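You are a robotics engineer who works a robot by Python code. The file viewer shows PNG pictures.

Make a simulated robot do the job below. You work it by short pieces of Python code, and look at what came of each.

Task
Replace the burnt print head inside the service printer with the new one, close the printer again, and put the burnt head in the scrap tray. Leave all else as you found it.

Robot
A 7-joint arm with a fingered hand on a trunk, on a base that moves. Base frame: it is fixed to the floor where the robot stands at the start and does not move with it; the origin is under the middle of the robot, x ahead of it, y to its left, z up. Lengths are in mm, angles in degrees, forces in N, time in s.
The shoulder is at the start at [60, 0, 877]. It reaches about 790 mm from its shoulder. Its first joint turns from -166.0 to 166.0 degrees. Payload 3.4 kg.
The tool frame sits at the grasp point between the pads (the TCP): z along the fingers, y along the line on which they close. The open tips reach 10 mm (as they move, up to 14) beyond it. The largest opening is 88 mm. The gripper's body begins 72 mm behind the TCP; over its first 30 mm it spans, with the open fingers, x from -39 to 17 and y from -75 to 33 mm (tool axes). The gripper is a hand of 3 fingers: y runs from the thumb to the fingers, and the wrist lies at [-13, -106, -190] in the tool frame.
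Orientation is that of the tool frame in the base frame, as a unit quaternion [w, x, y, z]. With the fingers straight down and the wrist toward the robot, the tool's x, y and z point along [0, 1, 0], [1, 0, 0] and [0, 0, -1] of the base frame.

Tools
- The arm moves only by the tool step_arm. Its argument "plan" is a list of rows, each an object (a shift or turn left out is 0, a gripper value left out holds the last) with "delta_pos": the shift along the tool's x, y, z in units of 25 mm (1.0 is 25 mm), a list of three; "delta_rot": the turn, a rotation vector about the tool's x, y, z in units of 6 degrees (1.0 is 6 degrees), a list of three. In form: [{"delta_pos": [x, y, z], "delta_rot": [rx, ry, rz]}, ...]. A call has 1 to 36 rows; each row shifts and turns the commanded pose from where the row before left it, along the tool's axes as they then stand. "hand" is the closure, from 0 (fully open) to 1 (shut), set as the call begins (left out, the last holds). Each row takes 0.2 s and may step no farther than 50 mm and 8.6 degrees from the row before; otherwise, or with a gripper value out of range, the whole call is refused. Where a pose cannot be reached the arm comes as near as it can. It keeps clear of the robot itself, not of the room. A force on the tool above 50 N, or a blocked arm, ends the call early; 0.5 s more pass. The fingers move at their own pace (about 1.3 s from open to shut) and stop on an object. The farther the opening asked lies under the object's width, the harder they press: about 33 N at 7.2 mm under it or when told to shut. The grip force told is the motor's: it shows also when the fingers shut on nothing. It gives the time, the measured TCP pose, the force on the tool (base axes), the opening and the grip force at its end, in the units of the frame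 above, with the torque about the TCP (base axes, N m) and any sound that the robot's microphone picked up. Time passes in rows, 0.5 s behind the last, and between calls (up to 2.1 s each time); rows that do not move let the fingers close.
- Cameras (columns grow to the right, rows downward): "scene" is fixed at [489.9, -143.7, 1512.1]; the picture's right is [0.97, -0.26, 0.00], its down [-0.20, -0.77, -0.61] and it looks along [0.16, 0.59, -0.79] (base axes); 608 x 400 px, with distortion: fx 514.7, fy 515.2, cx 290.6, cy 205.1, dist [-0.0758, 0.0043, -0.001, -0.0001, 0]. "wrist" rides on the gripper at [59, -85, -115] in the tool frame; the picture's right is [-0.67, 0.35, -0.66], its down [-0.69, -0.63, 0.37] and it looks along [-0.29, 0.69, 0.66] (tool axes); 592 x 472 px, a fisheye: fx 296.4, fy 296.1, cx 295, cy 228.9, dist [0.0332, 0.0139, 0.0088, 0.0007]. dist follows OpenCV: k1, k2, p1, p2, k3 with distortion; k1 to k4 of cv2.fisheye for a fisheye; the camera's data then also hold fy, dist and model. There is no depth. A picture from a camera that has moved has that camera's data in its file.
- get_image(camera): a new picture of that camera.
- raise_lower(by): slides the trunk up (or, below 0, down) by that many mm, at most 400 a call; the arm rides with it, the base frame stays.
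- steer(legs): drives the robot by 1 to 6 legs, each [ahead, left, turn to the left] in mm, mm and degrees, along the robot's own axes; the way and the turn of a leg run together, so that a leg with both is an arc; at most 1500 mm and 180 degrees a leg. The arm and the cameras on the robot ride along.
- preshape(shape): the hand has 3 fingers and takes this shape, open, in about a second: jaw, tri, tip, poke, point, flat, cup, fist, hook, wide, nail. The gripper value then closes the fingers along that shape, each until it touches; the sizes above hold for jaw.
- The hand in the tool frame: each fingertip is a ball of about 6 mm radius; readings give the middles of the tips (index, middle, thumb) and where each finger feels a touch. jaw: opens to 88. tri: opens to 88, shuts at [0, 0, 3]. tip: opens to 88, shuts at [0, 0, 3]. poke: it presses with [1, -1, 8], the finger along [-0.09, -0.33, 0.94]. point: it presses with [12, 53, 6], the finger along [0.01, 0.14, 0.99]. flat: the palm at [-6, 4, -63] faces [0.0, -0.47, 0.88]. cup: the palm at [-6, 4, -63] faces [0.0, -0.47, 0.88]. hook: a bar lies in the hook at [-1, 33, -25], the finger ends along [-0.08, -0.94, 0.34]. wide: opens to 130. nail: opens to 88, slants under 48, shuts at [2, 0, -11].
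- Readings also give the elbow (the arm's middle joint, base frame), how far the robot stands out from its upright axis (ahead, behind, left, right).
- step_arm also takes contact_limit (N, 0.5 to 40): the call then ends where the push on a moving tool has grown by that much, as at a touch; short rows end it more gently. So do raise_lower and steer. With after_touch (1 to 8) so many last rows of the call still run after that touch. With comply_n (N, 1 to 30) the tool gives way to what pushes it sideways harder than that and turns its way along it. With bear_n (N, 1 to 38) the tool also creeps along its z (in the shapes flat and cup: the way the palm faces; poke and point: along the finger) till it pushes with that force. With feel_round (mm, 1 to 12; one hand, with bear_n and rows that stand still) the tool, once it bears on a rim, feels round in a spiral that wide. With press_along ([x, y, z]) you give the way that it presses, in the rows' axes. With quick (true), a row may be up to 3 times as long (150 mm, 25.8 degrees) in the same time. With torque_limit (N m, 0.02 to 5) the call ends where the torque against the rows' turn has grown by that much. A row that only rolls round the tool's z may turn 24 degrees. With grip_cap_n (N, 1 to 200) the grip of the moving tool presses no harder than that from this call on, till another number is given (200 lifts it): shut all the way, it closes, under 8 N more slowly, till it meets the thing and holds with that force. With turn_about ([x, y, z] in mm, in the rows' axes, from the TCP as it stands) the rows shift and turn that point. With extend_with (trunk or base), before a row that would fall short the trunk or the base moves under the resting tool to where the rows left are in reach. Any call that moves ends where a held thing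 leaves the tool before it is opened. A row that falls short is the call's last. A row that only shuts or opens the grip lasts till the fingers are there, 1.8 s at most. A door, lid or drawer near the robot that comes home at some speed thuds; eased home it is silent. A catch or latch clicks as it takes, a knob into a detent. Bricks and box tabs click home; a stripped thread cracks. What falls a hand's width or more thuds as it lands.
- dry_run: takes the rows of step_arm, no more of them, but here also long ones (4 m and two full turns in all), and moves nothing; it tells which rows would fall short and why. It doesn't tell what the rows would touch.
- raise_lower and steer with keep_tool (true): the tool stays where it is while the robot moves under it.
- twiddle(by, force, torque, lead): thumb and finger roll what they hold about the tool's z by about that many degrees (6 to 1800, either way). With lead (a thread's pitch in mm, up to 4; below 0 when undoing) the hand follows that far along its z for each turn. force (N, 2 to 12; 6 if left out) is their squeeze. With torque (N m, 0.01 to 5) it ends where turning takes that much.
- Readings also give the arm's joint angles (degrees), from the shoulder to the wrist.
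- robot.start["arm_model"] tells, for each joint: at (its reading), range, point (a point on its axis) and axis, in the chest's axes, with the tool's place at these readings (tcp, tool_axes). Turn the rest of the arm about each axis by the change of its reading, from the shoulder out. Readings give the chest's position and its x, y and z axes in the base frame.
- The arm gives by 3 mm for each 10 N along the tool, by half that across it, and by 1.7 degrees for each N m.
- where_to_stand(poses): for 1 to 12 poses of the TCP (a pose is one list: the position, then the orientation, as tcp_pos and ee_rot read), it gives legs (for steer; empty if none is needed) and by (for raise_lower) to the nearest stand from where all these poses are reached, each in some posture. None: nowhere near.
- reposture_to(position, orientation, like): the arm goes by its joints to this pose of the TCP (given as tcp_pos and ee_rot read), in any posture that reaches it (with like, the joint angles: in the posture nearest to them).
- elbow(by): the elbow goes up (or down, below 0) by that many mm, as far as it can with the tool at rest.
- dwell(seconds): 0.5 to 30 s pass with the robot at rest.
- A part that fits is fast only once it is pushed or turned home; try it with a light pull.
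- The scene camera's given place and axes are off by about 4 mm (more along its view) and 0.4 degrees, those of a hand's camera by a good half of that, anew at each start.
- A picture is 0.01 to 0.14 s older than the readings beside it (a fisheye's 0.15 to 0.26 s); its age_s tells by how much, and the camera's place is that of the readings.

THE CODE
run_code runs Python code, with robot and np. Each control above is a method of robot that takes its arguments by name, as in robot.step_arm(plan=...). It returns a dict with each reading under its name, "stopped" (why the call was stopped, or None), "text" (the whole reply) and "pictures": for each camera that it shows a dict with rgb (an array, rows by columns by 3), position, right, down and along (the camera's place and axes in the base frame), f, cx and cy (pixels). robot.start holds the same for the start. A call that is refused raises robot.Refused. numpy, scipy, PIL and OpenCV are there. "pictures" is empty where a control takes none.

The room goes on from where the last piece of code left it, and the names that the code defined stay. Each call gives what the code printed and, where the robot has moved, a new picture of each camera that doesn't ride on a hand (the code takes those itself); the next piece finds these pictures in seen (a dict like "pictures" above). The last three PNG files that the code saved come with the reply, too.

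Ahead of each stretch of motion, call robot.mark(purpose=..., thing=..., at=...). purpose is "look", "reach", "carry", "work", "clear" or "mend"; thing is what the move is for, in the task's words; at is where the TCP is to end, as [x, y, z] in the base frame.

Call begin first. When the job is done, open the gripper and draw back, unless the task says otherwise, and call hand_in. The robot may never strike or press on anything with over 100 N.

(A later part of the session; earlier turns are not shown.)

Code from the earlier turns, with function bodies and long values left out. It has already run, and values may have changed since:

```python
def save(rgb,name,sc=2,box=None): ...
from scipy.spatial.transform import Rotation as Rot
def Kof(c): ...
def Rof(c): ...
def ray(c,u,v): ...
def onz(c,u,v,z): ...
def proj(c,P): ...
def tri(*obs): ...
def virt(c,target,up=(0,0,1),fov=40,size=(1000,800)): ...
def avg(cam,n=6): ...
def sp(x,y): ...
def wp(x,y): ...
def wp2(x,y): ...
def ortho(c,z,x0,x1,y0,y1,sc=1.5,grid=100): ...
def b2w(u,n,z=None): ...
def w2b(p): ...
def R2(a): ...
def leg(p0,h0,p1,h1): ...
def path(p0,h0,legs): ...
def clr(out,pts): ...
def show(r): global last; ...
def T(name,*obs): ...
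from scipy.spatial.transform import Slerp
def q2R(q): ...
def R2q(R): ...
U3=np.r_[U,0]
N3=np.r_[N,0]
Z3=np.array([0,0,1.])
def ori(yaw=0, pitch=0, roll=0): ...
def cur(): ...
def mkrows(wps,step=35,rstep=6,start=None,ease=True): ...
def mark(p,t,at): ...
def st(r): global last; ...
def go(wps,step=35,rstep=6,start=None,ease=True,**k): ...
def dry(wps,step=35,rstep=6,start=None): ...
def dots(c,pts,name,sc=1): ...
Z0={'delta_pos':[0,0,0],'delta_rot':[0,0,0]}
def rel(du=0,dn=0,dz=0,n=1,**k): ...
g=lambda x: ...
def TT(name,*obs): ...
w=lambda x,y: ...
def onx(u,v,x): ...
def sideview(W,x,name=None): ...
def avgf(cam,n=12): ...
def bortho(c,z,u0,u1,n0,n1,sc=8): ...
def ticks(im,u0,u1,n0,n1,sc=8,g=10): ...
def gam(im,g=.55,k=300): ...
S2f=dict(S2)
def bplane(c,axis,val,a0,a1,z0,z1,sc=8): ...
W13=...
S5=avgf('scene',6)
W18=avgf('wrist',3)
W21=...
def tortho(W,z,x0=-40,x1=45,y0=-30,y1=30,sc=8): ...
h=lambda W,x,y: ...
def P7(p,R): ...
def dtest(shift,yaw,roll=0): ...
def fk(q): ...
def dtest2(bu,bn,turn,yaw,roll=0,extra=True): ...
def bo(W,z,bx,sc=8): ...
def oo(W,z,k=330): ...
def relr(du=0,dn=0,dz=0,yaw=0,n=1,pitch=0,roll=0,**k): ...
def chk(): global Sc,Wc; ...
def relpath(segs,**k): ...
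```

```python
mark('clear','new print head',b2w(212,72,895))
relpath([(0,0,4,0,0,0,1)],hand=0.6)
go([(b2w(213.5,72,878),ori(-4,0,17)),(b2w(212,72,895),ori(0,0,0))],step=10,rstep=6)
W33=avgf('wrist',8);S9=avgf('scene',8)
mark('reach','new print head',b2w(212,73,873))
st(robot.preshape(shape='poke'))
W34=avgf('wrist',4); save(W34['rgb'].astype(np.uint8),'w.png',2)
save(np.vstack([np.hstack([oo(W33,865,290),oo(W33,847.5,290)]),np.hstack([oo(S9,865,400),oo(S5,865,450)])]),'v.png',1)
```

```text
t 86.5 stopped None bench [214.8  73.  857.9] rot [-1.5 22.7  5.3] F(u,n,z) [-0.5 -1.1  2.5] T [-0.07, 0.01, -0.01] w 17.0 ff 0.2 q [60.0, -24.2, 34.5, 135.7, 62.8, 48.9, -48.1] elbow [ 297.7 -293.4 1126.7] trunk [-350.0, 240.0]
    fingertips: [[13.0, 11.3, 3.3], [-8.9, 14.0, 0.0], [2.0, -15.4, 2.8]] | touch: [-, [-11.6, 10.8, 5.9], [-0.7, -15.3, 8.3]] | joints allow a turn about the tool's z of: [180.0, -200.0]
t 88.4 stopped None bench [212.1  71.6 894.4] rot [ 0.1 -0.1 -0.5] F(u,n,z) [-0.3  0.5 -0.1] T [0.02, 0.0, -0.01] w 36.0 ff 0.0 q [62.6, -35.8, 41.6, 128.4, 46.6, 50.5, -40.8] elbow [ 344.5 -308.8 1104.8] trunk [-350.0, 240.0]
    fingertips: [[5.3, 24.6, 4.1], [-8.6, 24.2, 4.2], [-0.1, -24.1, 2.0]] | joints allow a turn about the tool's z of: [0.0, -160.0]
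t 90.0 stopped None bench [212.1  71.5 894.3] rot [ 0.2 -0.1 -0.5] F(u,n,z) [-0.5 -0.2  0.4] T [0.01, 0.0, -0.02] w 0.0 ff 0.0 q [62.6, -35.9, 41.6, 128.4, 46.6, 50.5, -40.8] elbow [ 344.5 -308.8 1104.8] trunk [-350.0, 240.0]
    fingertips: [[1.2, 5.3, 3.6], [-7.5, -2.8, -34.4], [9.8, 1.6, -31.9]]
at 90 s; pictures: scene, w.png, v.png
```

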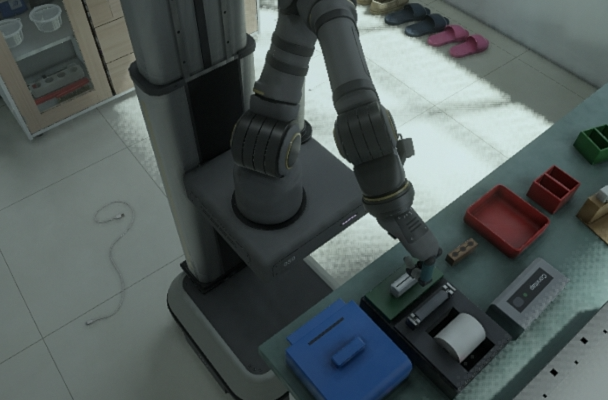

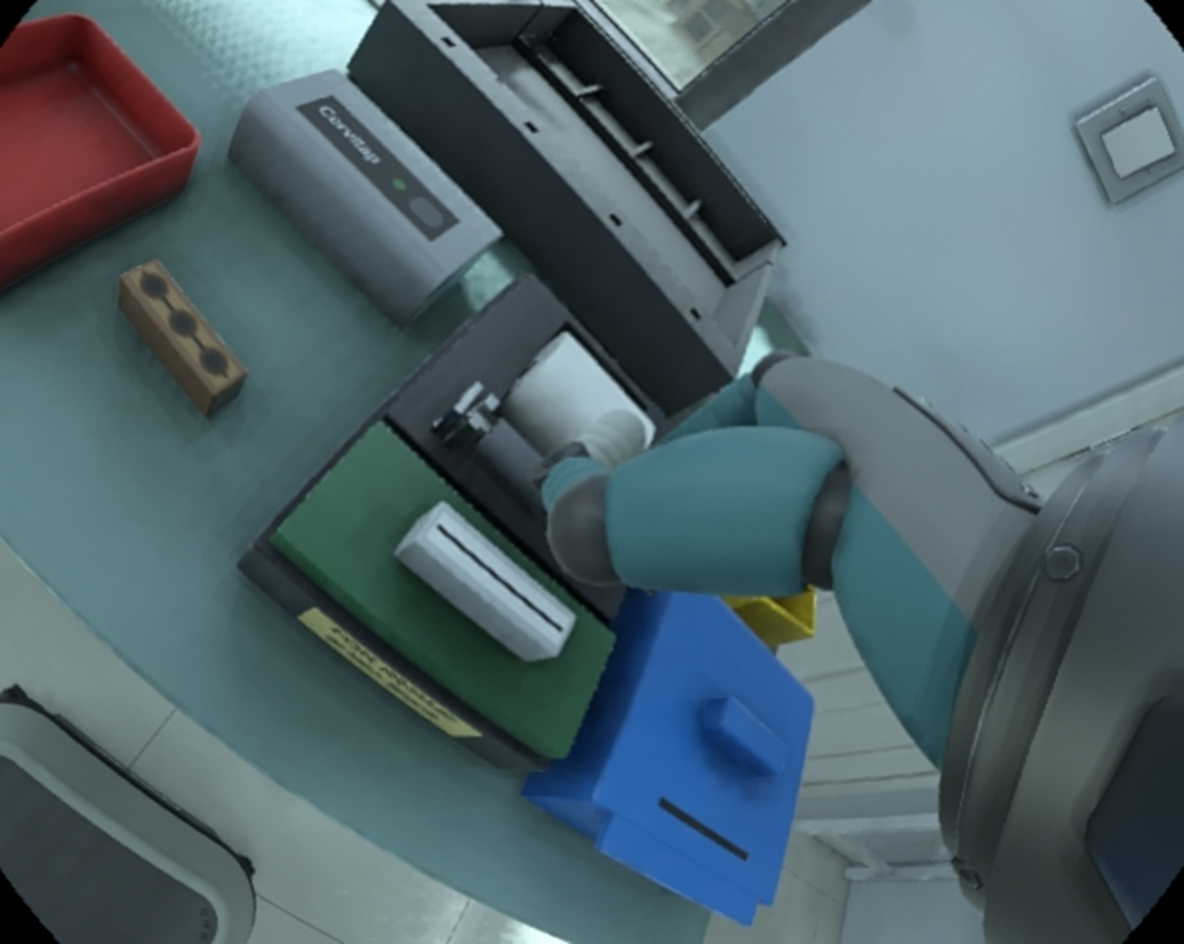

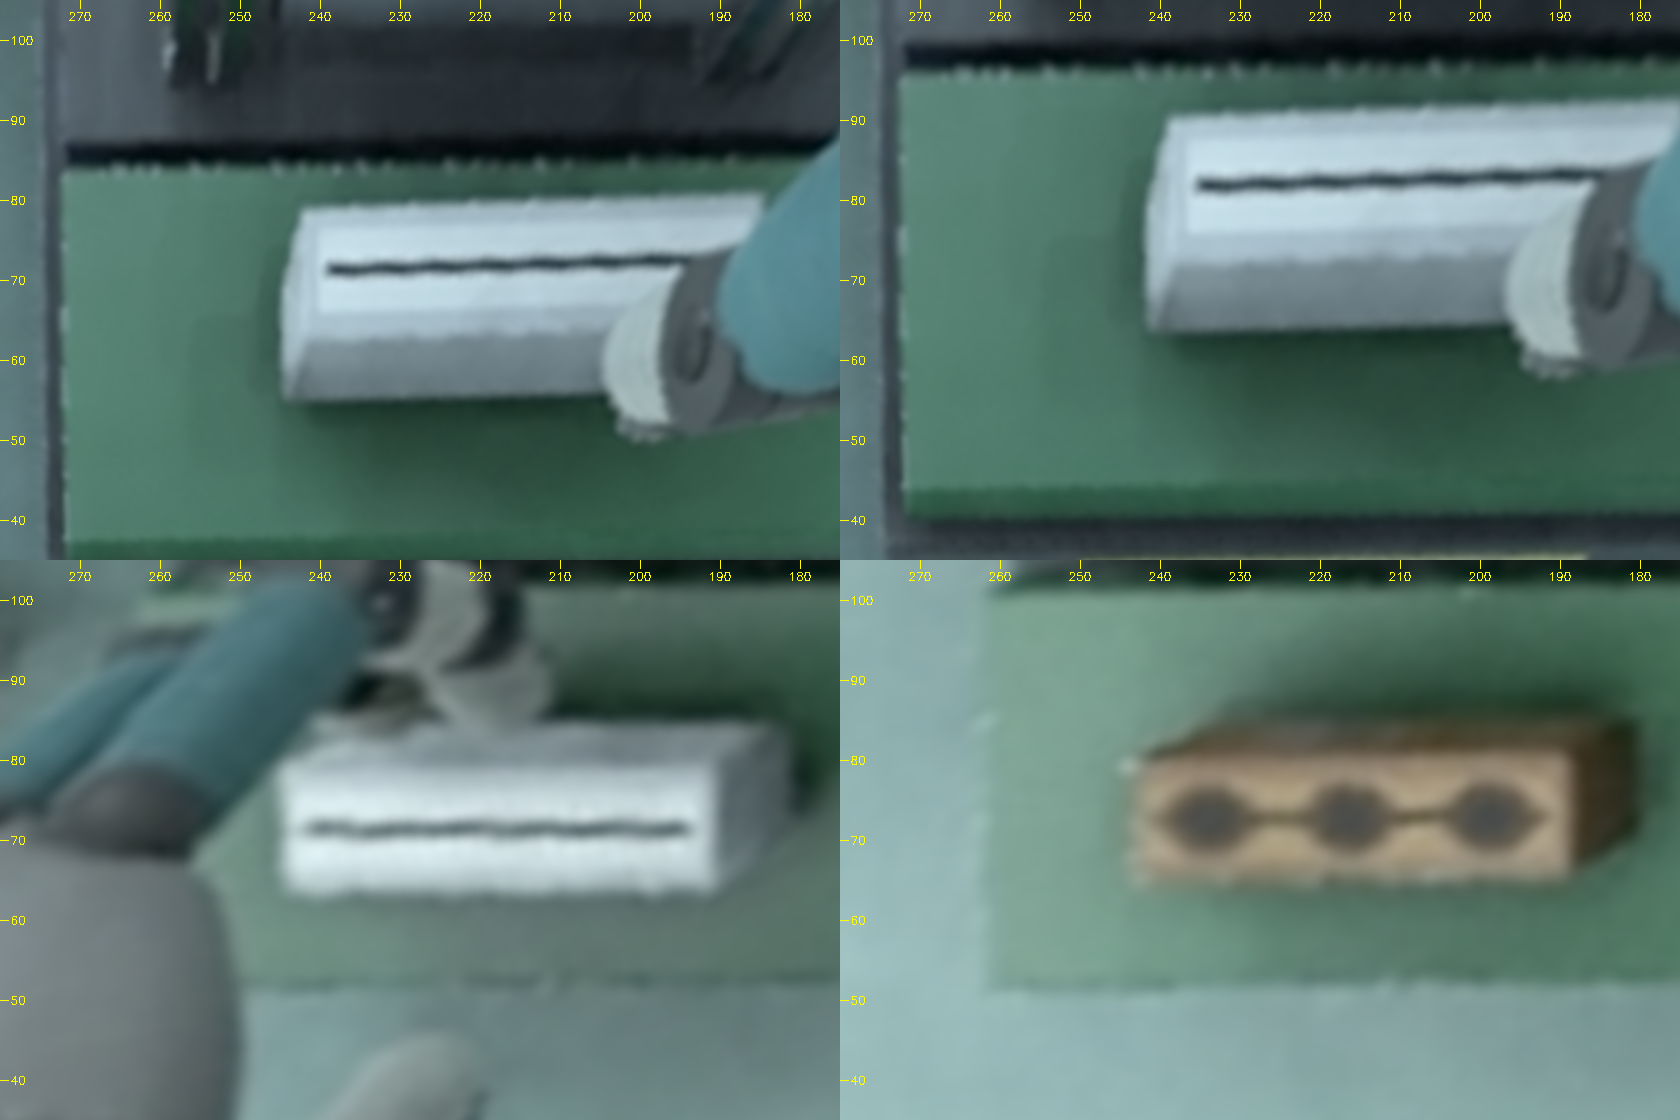

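```python
mark('work','new print head',b2w(212,67.3,872))
relpath([(0,-4.2,-13,0,0,0,3),(0,0,-15,0,0,0,12)],contact_limit=20)
W35=avgf('wrist',4); save(W35['rgb'].astype(np.uint8),'w.png',2)
S10=avgf('scene',8)
save(np.vstack([np.hstack([oo(W35,865,290),oo(W35,847.5,290)]),np.hstack([oo(S10,865,400),oo(S5,865,450)])]),'v.png',1)
```

```text
t 93.4 stopped None bench [213.   66.8 872.6] rot [-0.1 -0.  -0.3] F(u,n,z) [-0.3  2.3 14.1] T [-0.02, -0.1, -0.02] w 0.0 ff 0.1 q [60.7, -35.2, 41.8, 132.5, 48.3, 46.0, -42.8] elbow [ 339.1 -312.8 1103. ] trunk [-350.0, 240.0]
    fingertips: [[2.1, -1.7, 2.4], [-8.4, -2.5, -39.6], [5.1, -2.9, -33.9]] | touch: [[4.7, 2.1, 7.9], -, -] | joints allow a turn about the tool's z of: [0.0, -190.0] | heard: snap
at 93 s; pictures: scene, w.png, v.png
```

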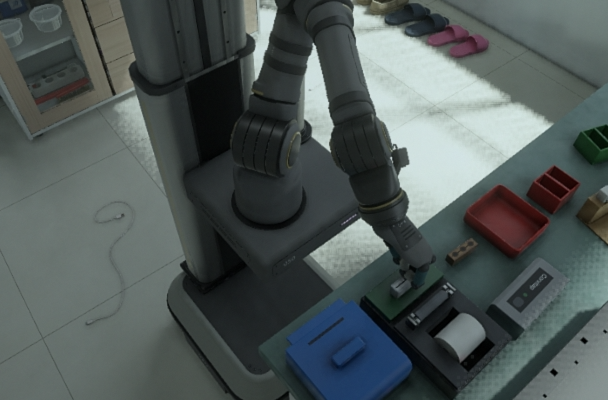

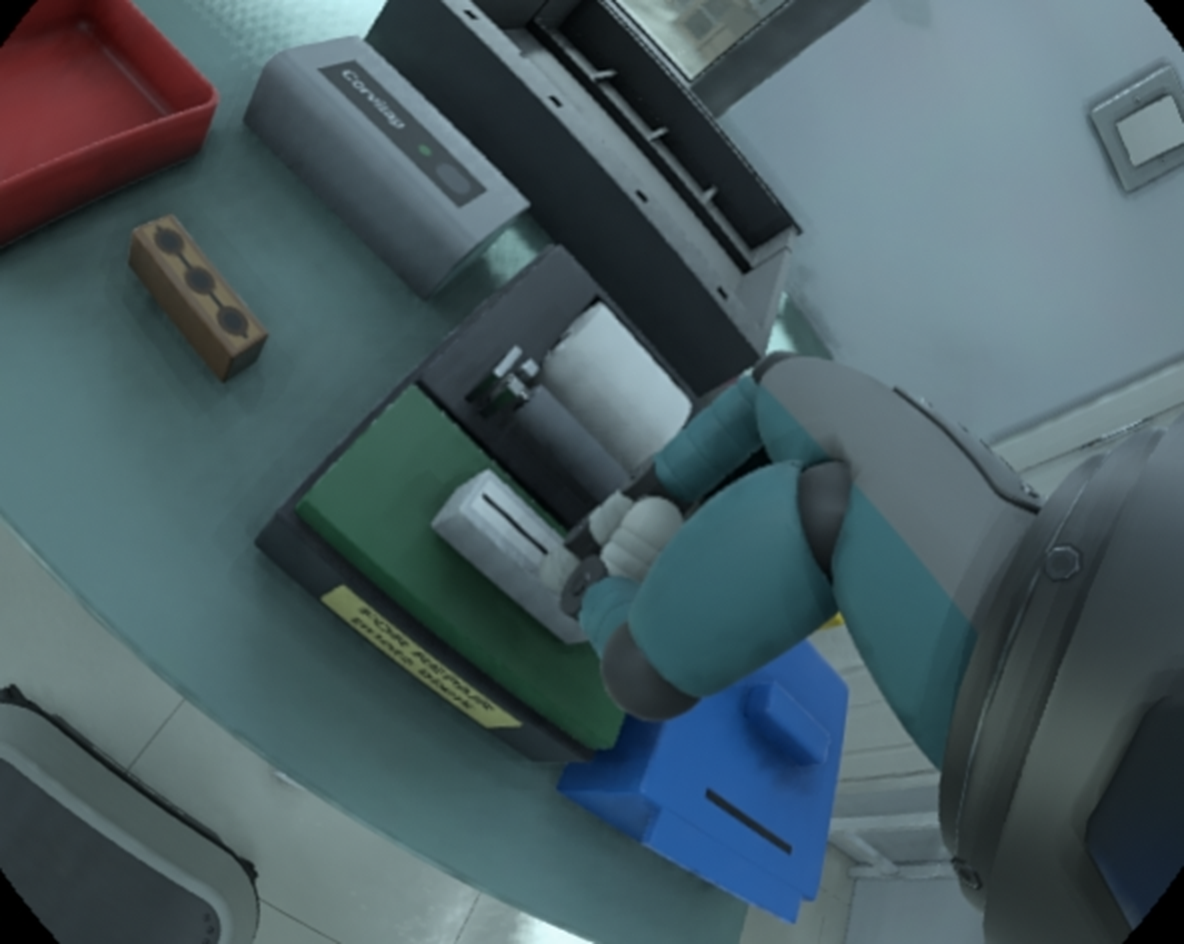

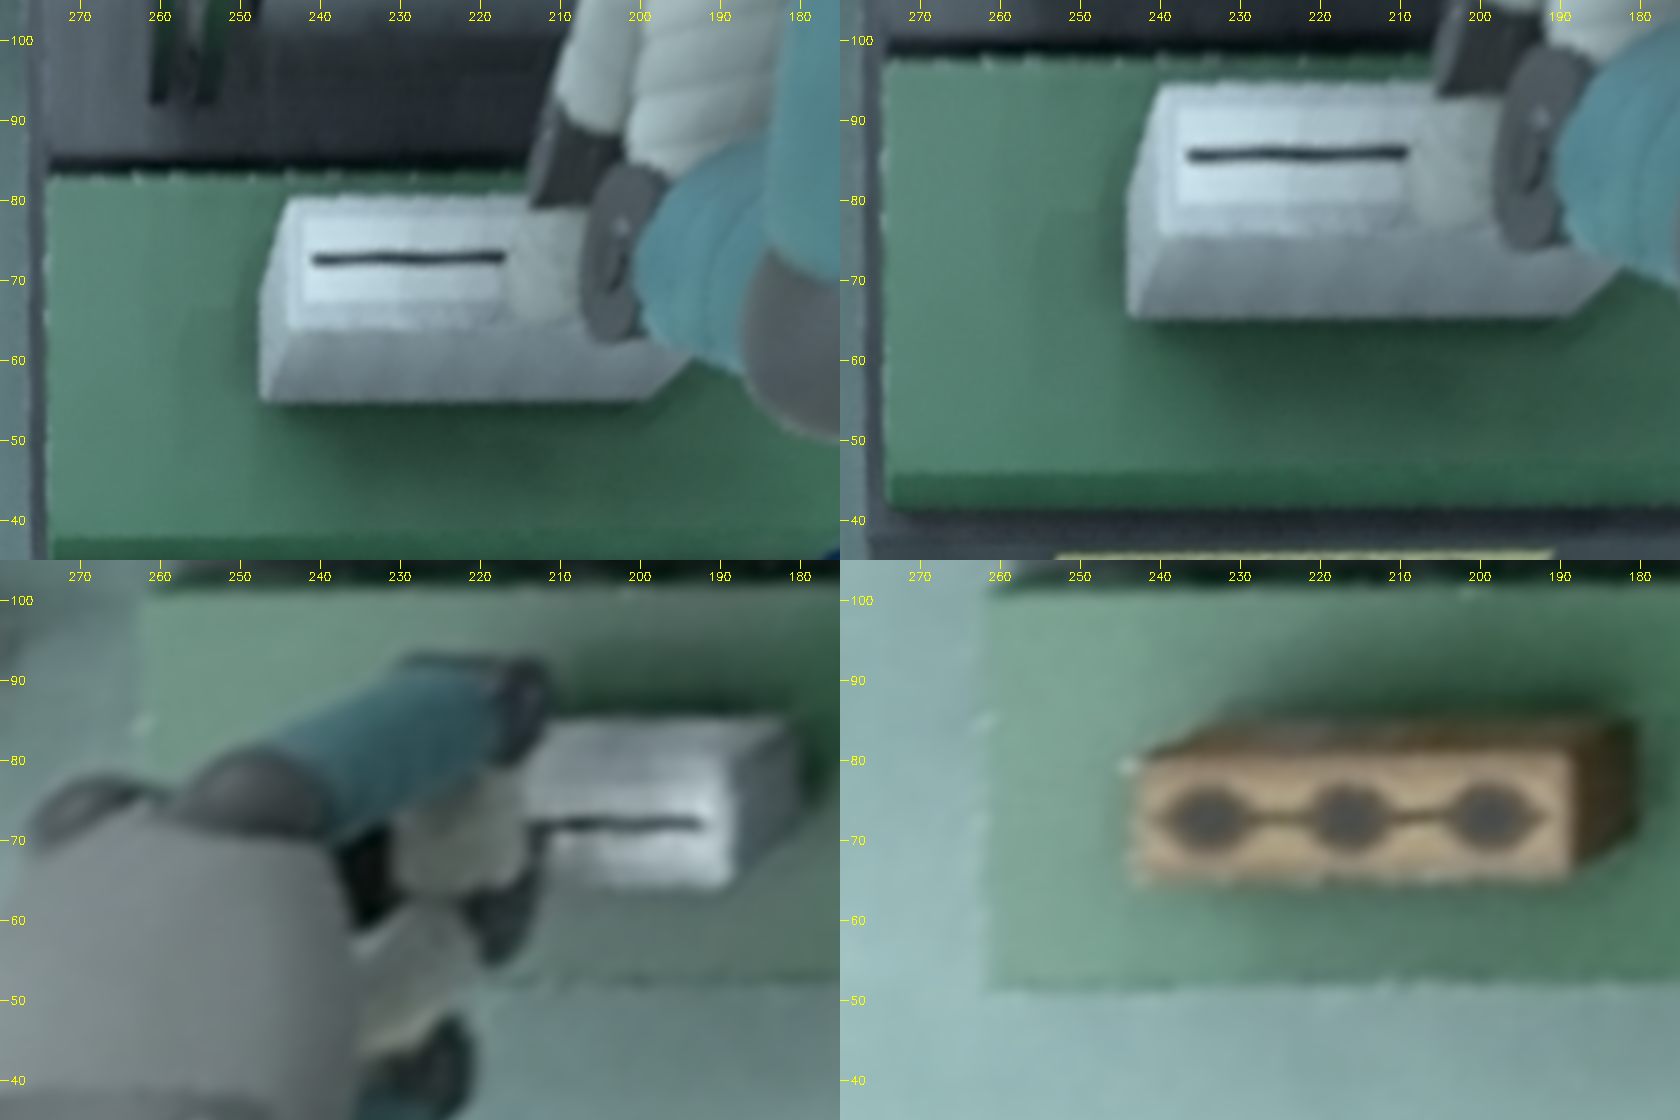

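```python
mark('reach','grey front cover of the printer',b2w(362.5,201,831))
go([(b2w(216,70,905),ori(0,0)),(b2w(290,135,912),ori(0,1)),(b2w(358,197,888),ori(0,2))],step=28)
st(robot.preshape(shape='jaw'))
W36=avgf('wrist',4); save(W36['rgb'].astype(np.uint8),'w.png',1.5)
S11=avgf('scene',10)
save(np.hstack([oo(S11,865,400),oo(S5,865,450)]),'v.png',1)
bx2=(285,435,155,250)
save(np.vstack([ticks(gam(bortho(W36,840,*bx2,sc=6),.8,330),*bx2,sc=6),ticks(gam(bortho(W18,840,*bx2,sc=6),.8,330),*bx2,sc=6)]),'v2.png',1)
```

```text
t 96.7 stopped None bench [358.2 196.5 882.5] rot [-1.5  0.   0.1] F(u,n,z) [ 0.5  0.4 -0.4] T [-0.03, -0.01, 0.01] w 0.0 ff 0.1 q [93.9, -36.9, 90.7, 99.5, 45.0, 43.9, -12.2] elbow [ 370.9 -223.4 1083.1] trunk [-350.0, 240.0]
    fingertips: [[2.2, -3.4, 1.4], [-8.4, -2.5, -39.6], [5.1, -2.9, -33.9]] | joints allow a turn about the tool's z of: [100.0, -120.0]
t 97.6 stopped None bench [357.6 196.5 883. ] rot [-1.5  0.   0.1] F(u,n,z) [ 0.3  0.1 -0.1] T [0.01, -0.01, 0.02] w 80.5 ff 0.0 q [94.0, -36.8, 90.7, 99.5, 44.9, 44.0, -12.2] elbow [ 370.9 -223.4 1083.1] trunk [-350.0, 240.0]
    fingertips: [[4.4, 46.7, 3.1], [-9.1, 44.5, 3.8], [-0.1, -48.4, 2.6]]
at 98 s; pictures: scene, w.png, v.png, v2.png
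```

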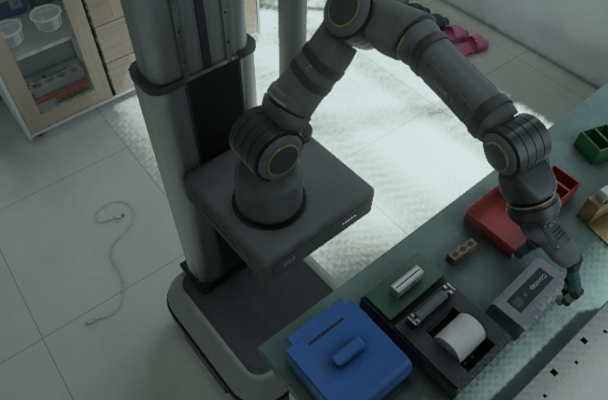

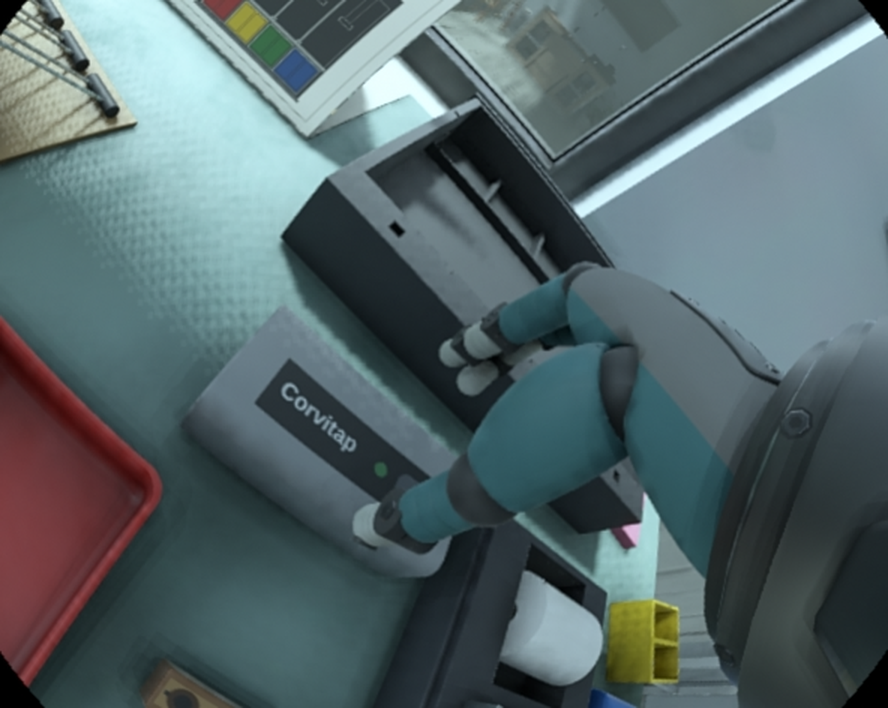

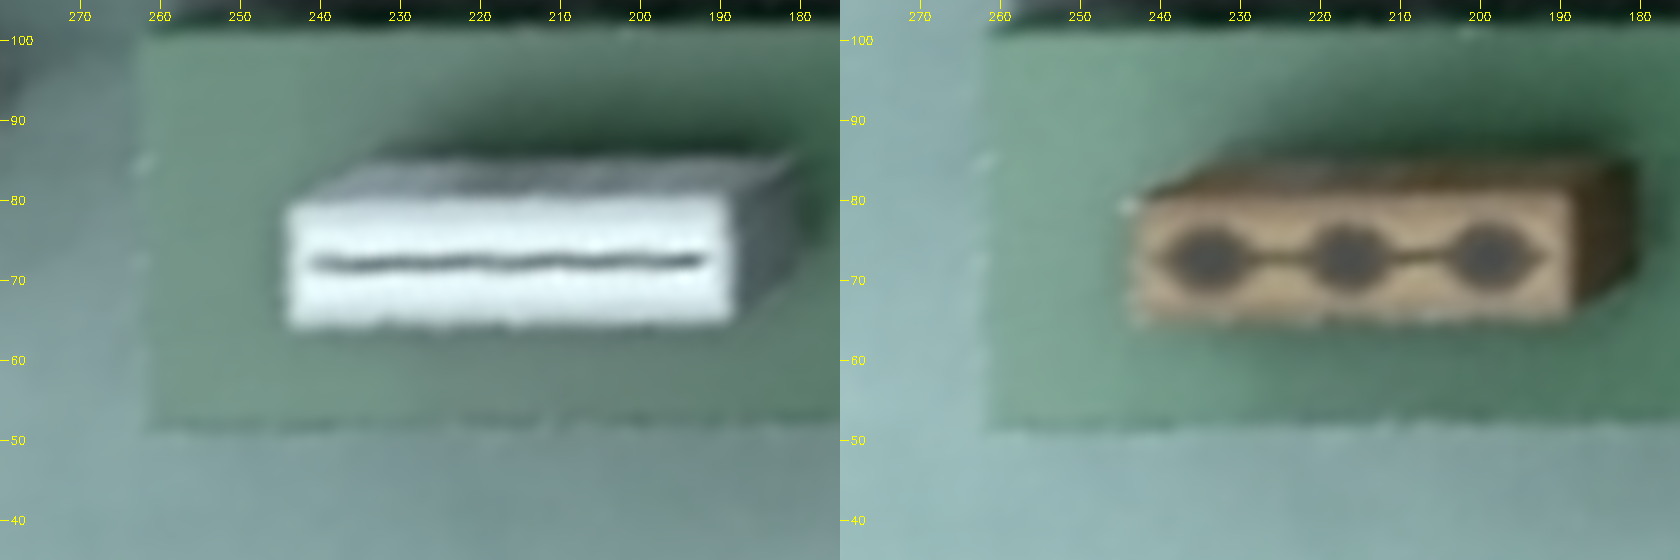

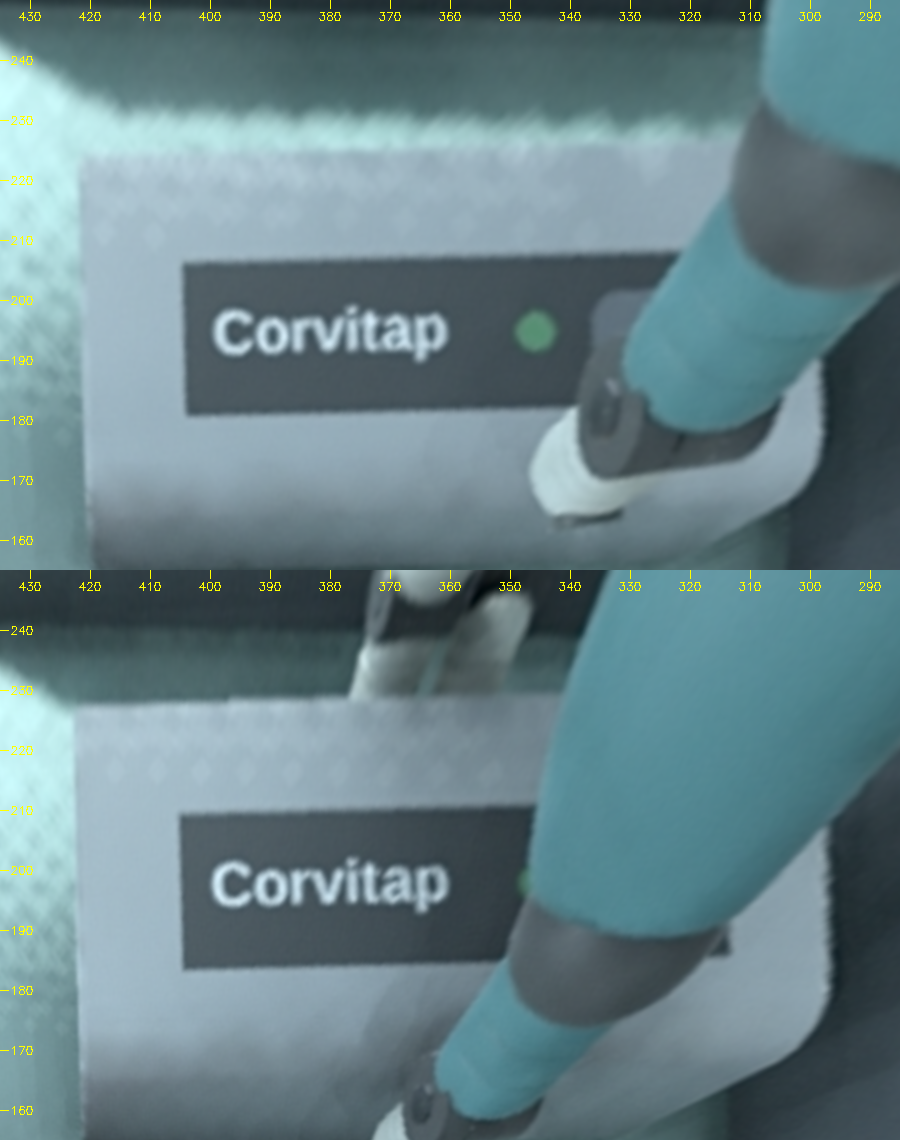

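```python
r=go([(b2w(361,199.5,858),ori(1.4,2)),(b2w(361.5,200,832),ori(1.4,2))],step=12,hand=0.2,contact_limit=4)
if not r['stopped']:
    mark('work','grey front cover of the printer',b2w(361.5,200,832))
    st(robot.step_arm(plan=[Z0]*2,hand=1.0,grip_cap_n=18))
    W37=avgf('wrist',4)
    mark('carry','grey front cover of the printer',b2w(216.9,73.3,867.4))
    go([(b2w(360,198,880),ori(1.4,2)),(b2w(300,140,922),ori(.7,2)),(b2w(225,78,922),ori(0,2)),(b2w(216.9,73.3,906),ori(0,2))],step=24)
    W38=avgf('wrist',6);S12=avgf('scene',8); save(W38['rgb'].astype(np.uint8),'w.png',1.5)
    bx=(140,290,25,115)
    def o2(W,z,k=330): return ticks(gam(bortho(W,z,*bx,sc=6),.8,k),*bx,sc=6)
    zt=cur()[0][2]+8.6
    save(np.vstack([np.hstack([o2(W38,zt),o2(W13,876)]),np.hstack([o2(S12,zt,450),o2(S2f,876,450)])]),'v.png',1)
    save(np.hstack([o2(W38,847.5),o2(W21,847.5)]),'v2.png',1)
```

```text
t 100.3 stopped None bench [361.3 200.3 831.6] rot [-2.2 -0.1 -1.4] F(u,n,z) [-0.2 -0.4  0.2] T [0.0, 0.01, 0.03] w 68.9 ff 0.0 q [96.8, -37.7, 97.8, 105.0, 51.1, 35.2, -18.2] elbow [ 373.  -217.4 1082.1] trunk [-350.0, 240.0]
    fingertips: [[5.1, 41.5, 3.2], [-9.1, 41.0, 2.9], [-0.5, -41.5, 1.6]] | joints allow a turn about the tool's z of: [110.0, -130.0]
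t 101.6 stopped None bench [361.3 200.6 830.9] rot [-2.2 -0.1 -1.4] F(u,n,z) [ 0.1  0.9 -0.8] T [0.0, 0.02, -0.03] w 51.4 ff 17.6 q [97.0, -37.7, 98.1, 105.1, 51.1, 35.1, -18.3] elbow [ 373.  -217.4 1082.1] trunk [-350.0, 240.0]
    mean force: [-0.17, -0.05, 0.0] | fingertips: [[4.5, 33.3, 3.0], [-8.5, 32.8, 2.9], [-0.4, -33.5, 1.6]] | touch: [[5.2, 29.7, 1.9], [-8.8, 29.8, 3.0], [-0.7, -28.8, 1.8]] | joints allow a turn about the tool's z of: [110.0, -130.0]
t 104.8 stopped None bench [214.5  72.6 906.1] rot [-2.2 -0.2 -0.5] F(u,n,z) [ 0.6  0.4 -0.2] T [0.0, 0.0, 0.02] w 51.3 ff 17.7 q [59.3, -36.3, 38.9, 128.3, 46.0, 49.3, -39.8] elbow [ 341.6 -319.8 1104. ] trunk [-350.0, 240.0]
    fingertips: [[3.9, 32.5, 2.8], [-8.5, 32.8, 2.9], [-0.1, -33.4, 3.3]] | touch: [[5.4, 29.4, 2.8], [-9.4, 28.8, 2.7], [-0.2, -30.7, 1.5]] | joints allow a turn about the tool's z of: [0.0, -160.0]
at 105 s; pictures: scene, w.png, v.png, v2.png
```

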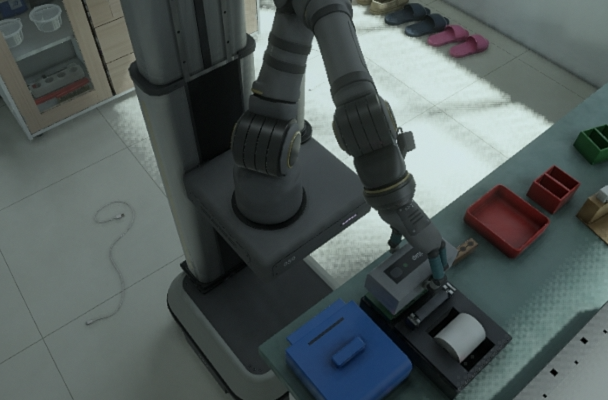

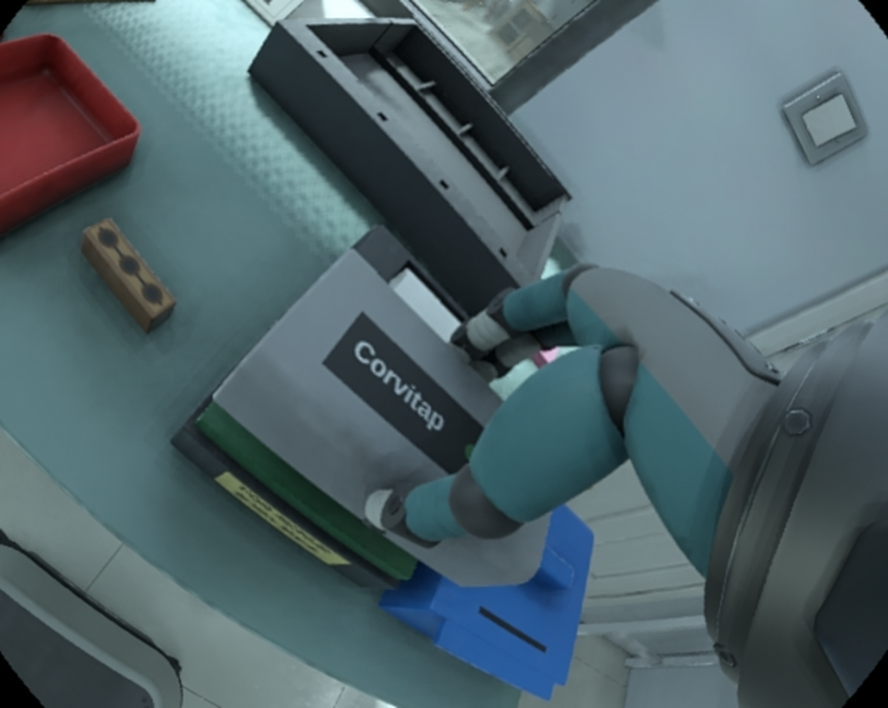

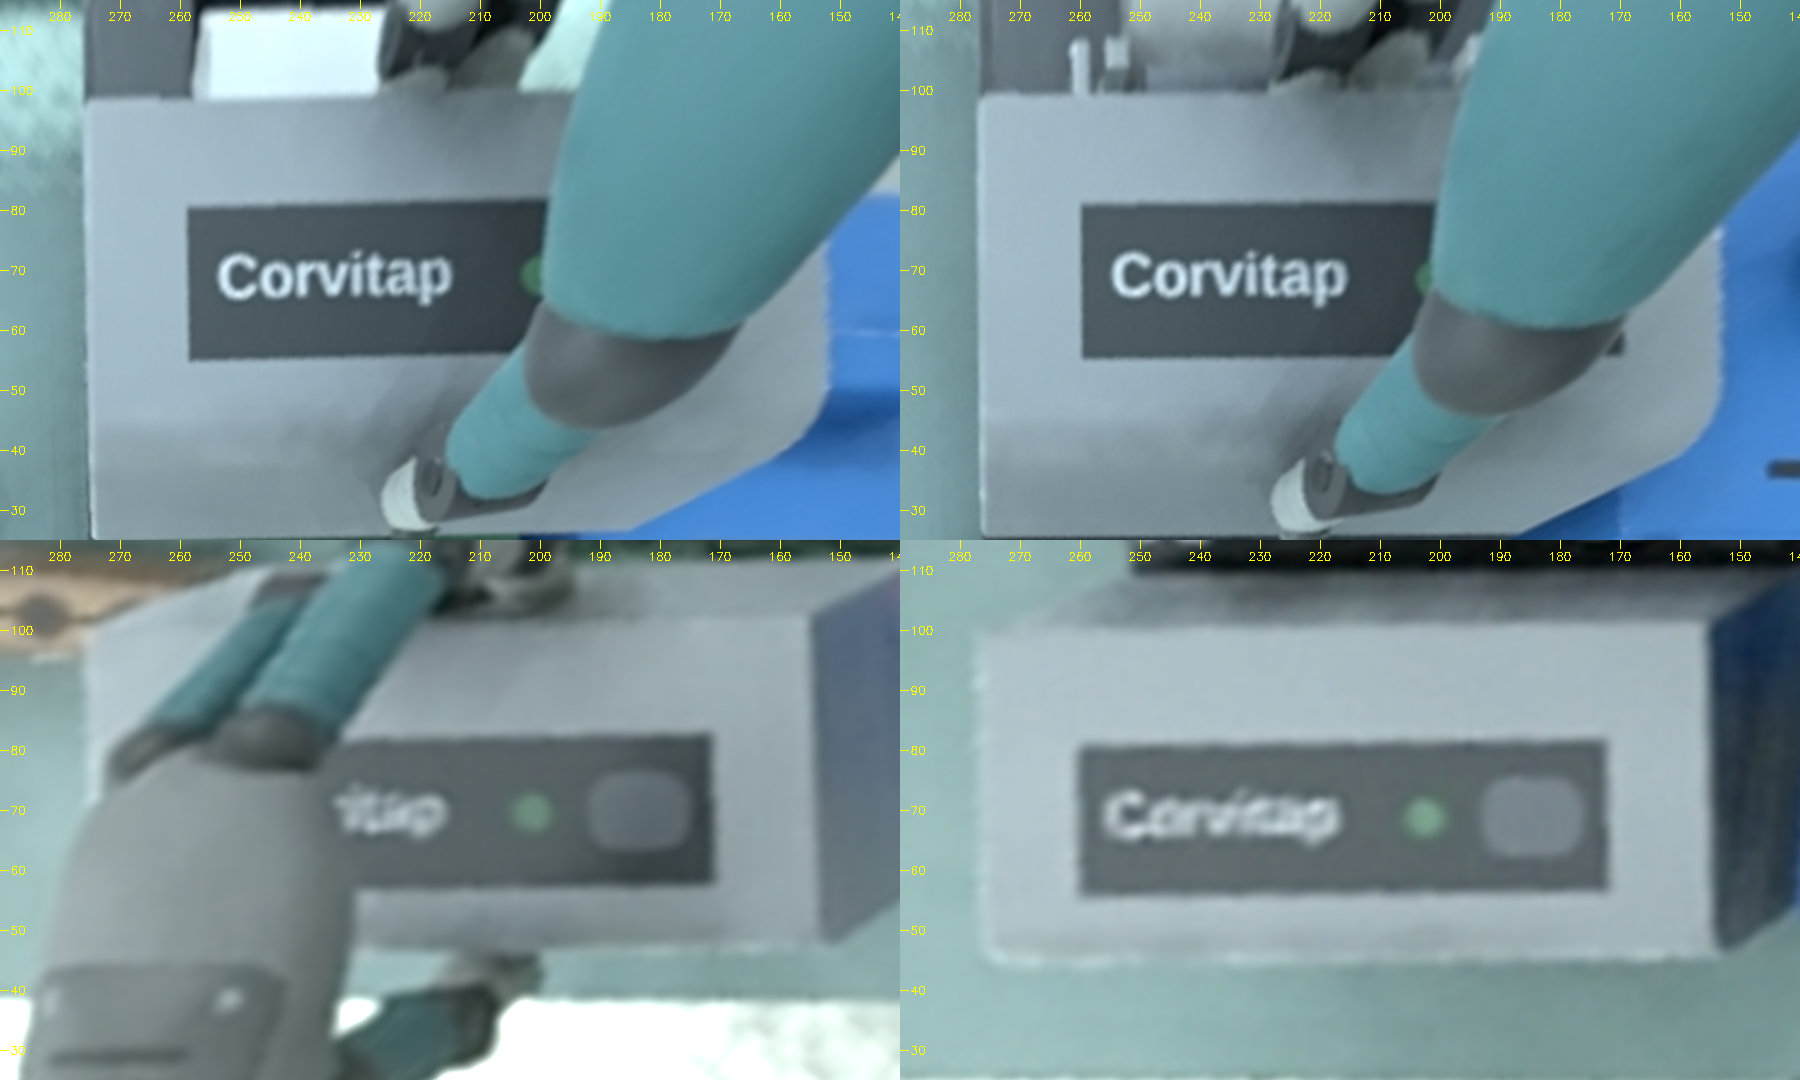

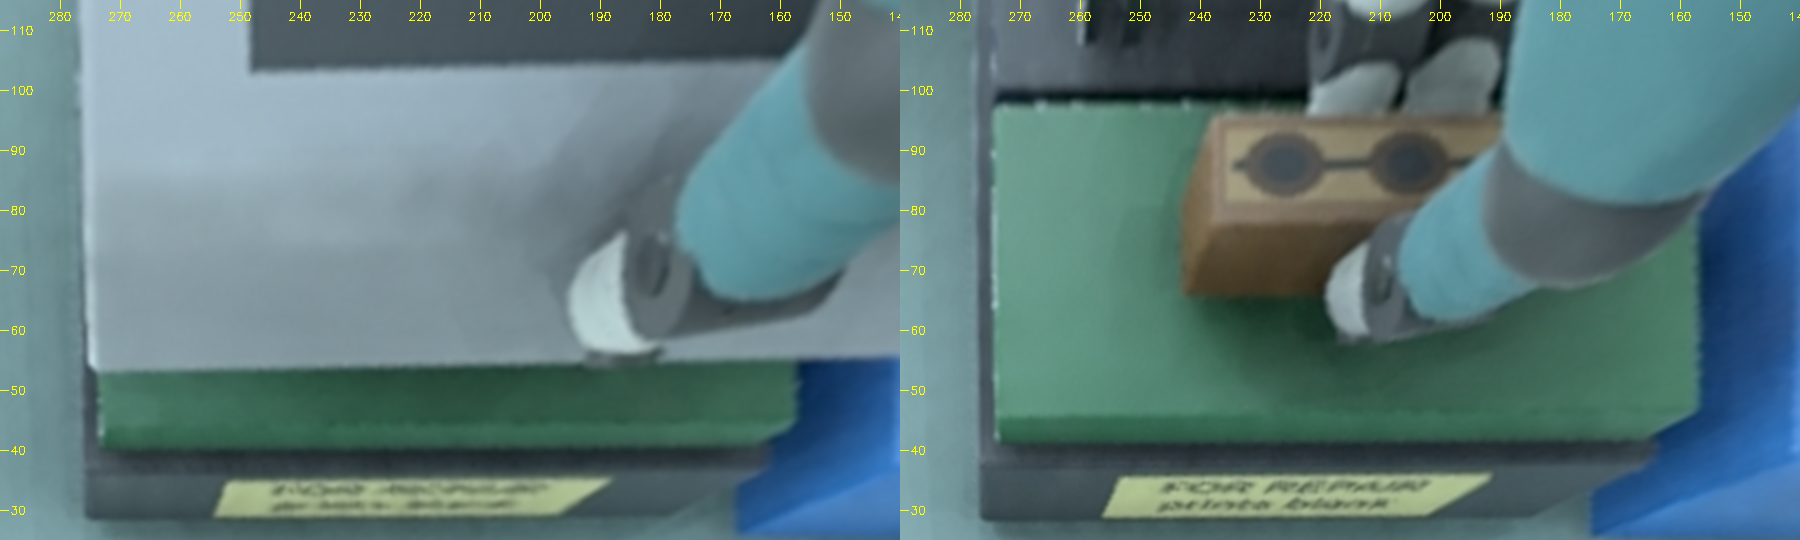

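```python
relpath([(1.1,-1.0,-10,-1.0,0,0,2),(0,0,-13,0,0,0,3)])
def chk2():
    global Wc,Sc
    Wc=avgf('wrist',6);Sc=avgf('scene',8);zt=cur()[0][2]+8.6
    save(np.vstack([np.hstack([o2(Wc,zt),o2(W13,876)]),np.hstack([o2(Sc,zt,450),o2(S2f,876,450)])]),'v.png',1)
    bx=(140,290,10,70)
    save(np.vstack([ticks(gam(bortho(W,835,*bx,sc=8),.8,380),*bx,sc=8) for W in (Wc,W13)]),'v2.png',1)
chk2()
```

```text
t 106.5 stopped None bench [216.2  71.3 882.3] rot [-2.2 -0.3  0.7] F(u,n,z) [-0.6  0.1 -0.8] T [0.01, 0.0, 0.0] w 51.1 ff 18.3 q [58.2, -36.0, 40.6, 132.2, 47.4, 44.5, -40.0] elbow [ 339.6 -321.1 1109.5] trunk [-350.0, 240.0]
    fingertips: [[3.9, 32.5, 2.8], [-8.5, 32.8, 2.9], [1.1, -33.1, 3.7]] | touch: [[4.9, 29.4, 2.8], [-9.5, 28.7, 3.1], [1.8, -29.5, 2.4]] | joints allow a turn about the tool's z of: [0.0, -190.0]
at 106 s; pictures: scene, v.png, v2.png
```

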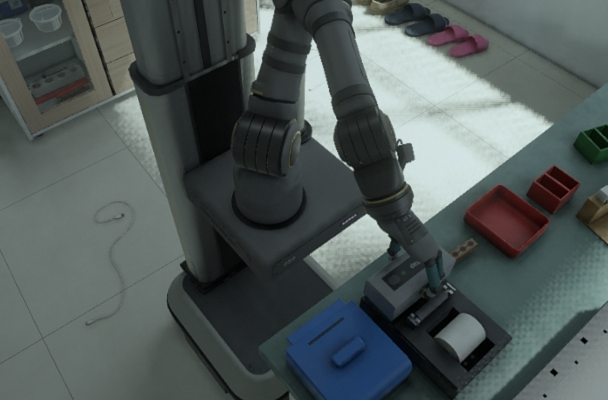

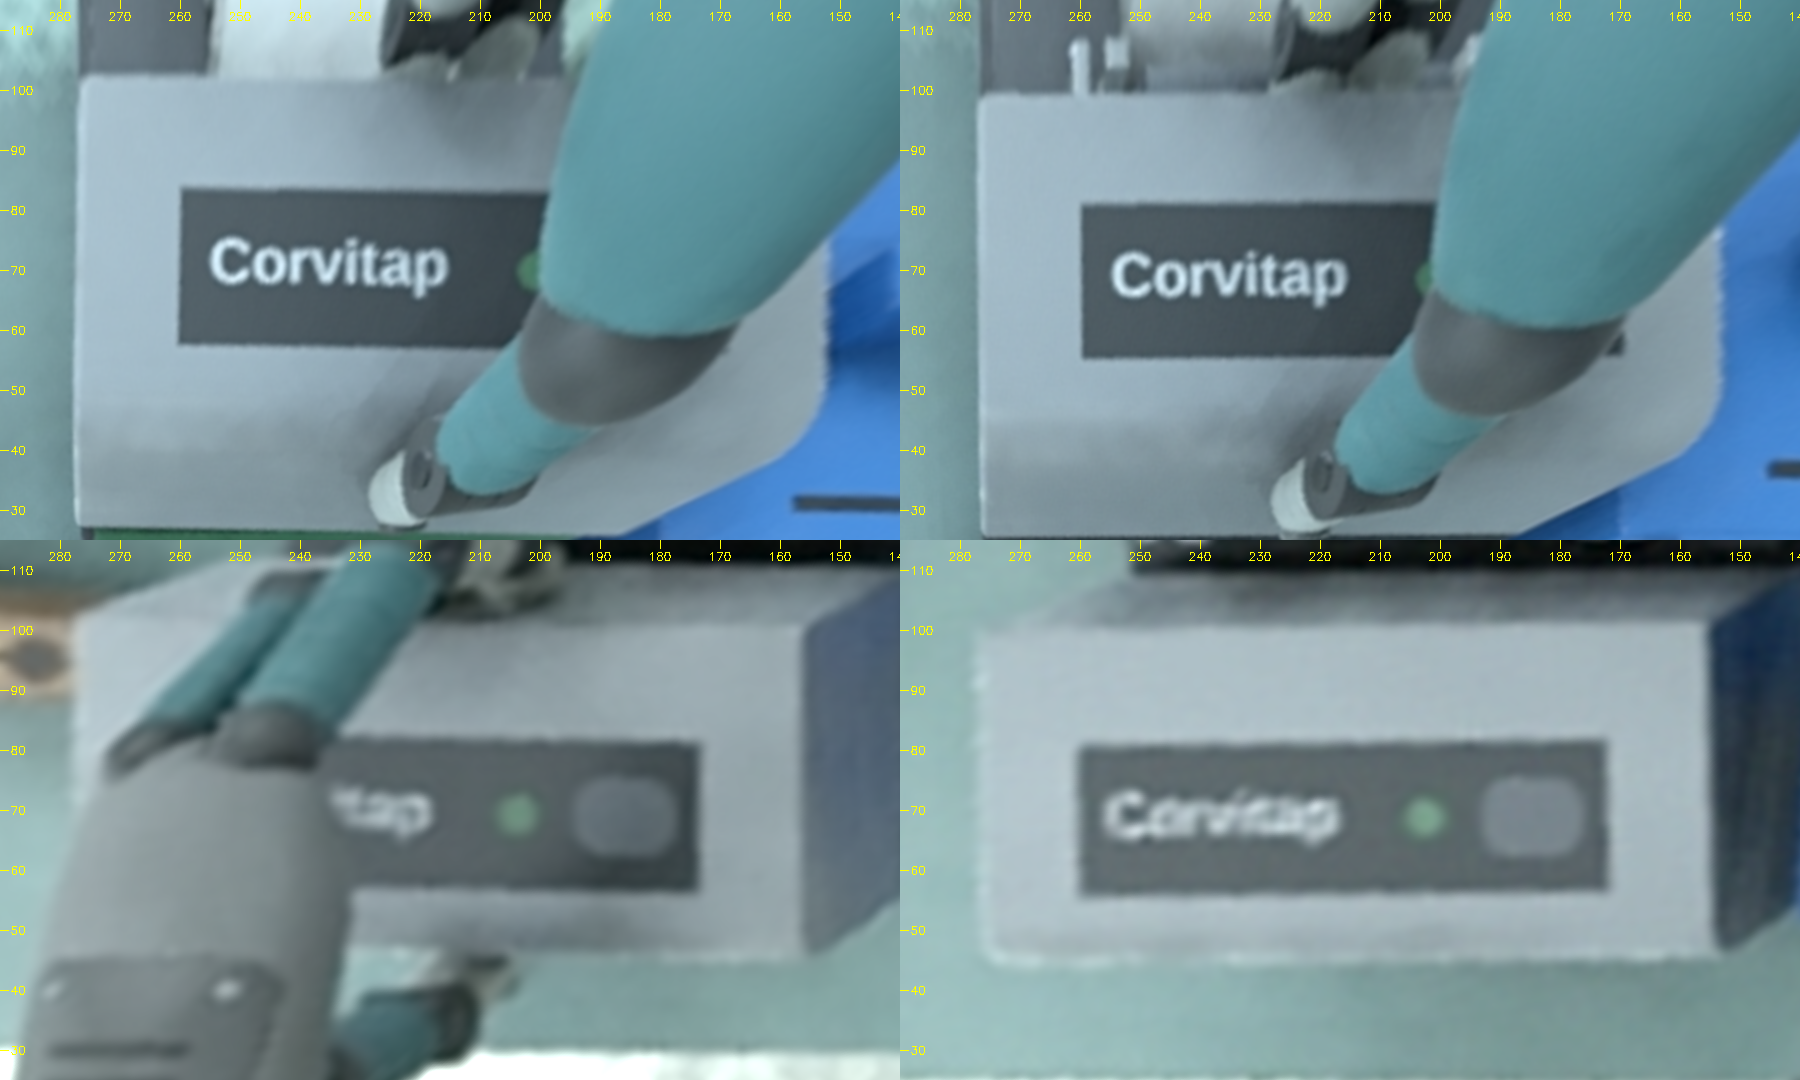

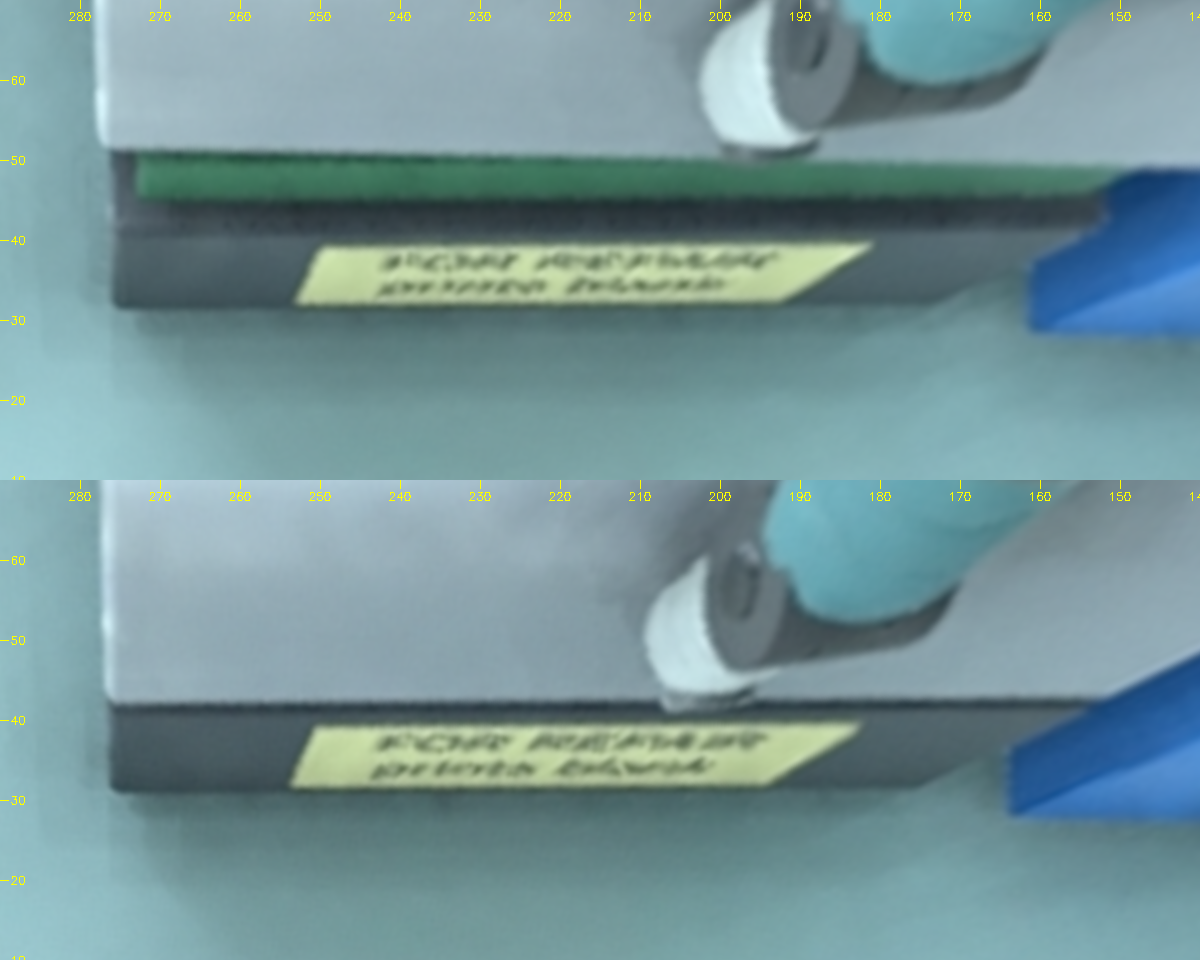

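```python
mark('work','grey front cover of the printer',b2w(216,71,866))
relpath([(-0.3,-0.6,-0.5,1.0,0,0,2),(0,0,-16,0,0,0,10)],contact_limit=5)
chk2()
```

```text
t 109.9 stopped None bench [215.1  72.  866.4] rot [-2.  -0.1 -0.1] F(u,n,z) [0.2 0.2 2.1] T [-0.01, 0.02, 0.01] w 49.3 ff 18.4 q [58.0, -34.9, 41.4, 134.5, 49.6, 42.1, -43.0] elbow [ 337.1 -319.9 1109.2] trunk [-350.0, 240.0]
    fingertips: [[3.9, 32.5, 2.8], [-8.5, 32.8, 2.9], [0.1, -33.2, 2.0]] | touch: [[4.8, 29.0, 2.7], [-9.3, 29.2, 3.7], [-0.6, -30.1, 1.7]] | joints allow a turn about the tool's z of: [0.0, -200.0] | heard: snap
at 110 s; pictures: scene, v.png, v2.png
```

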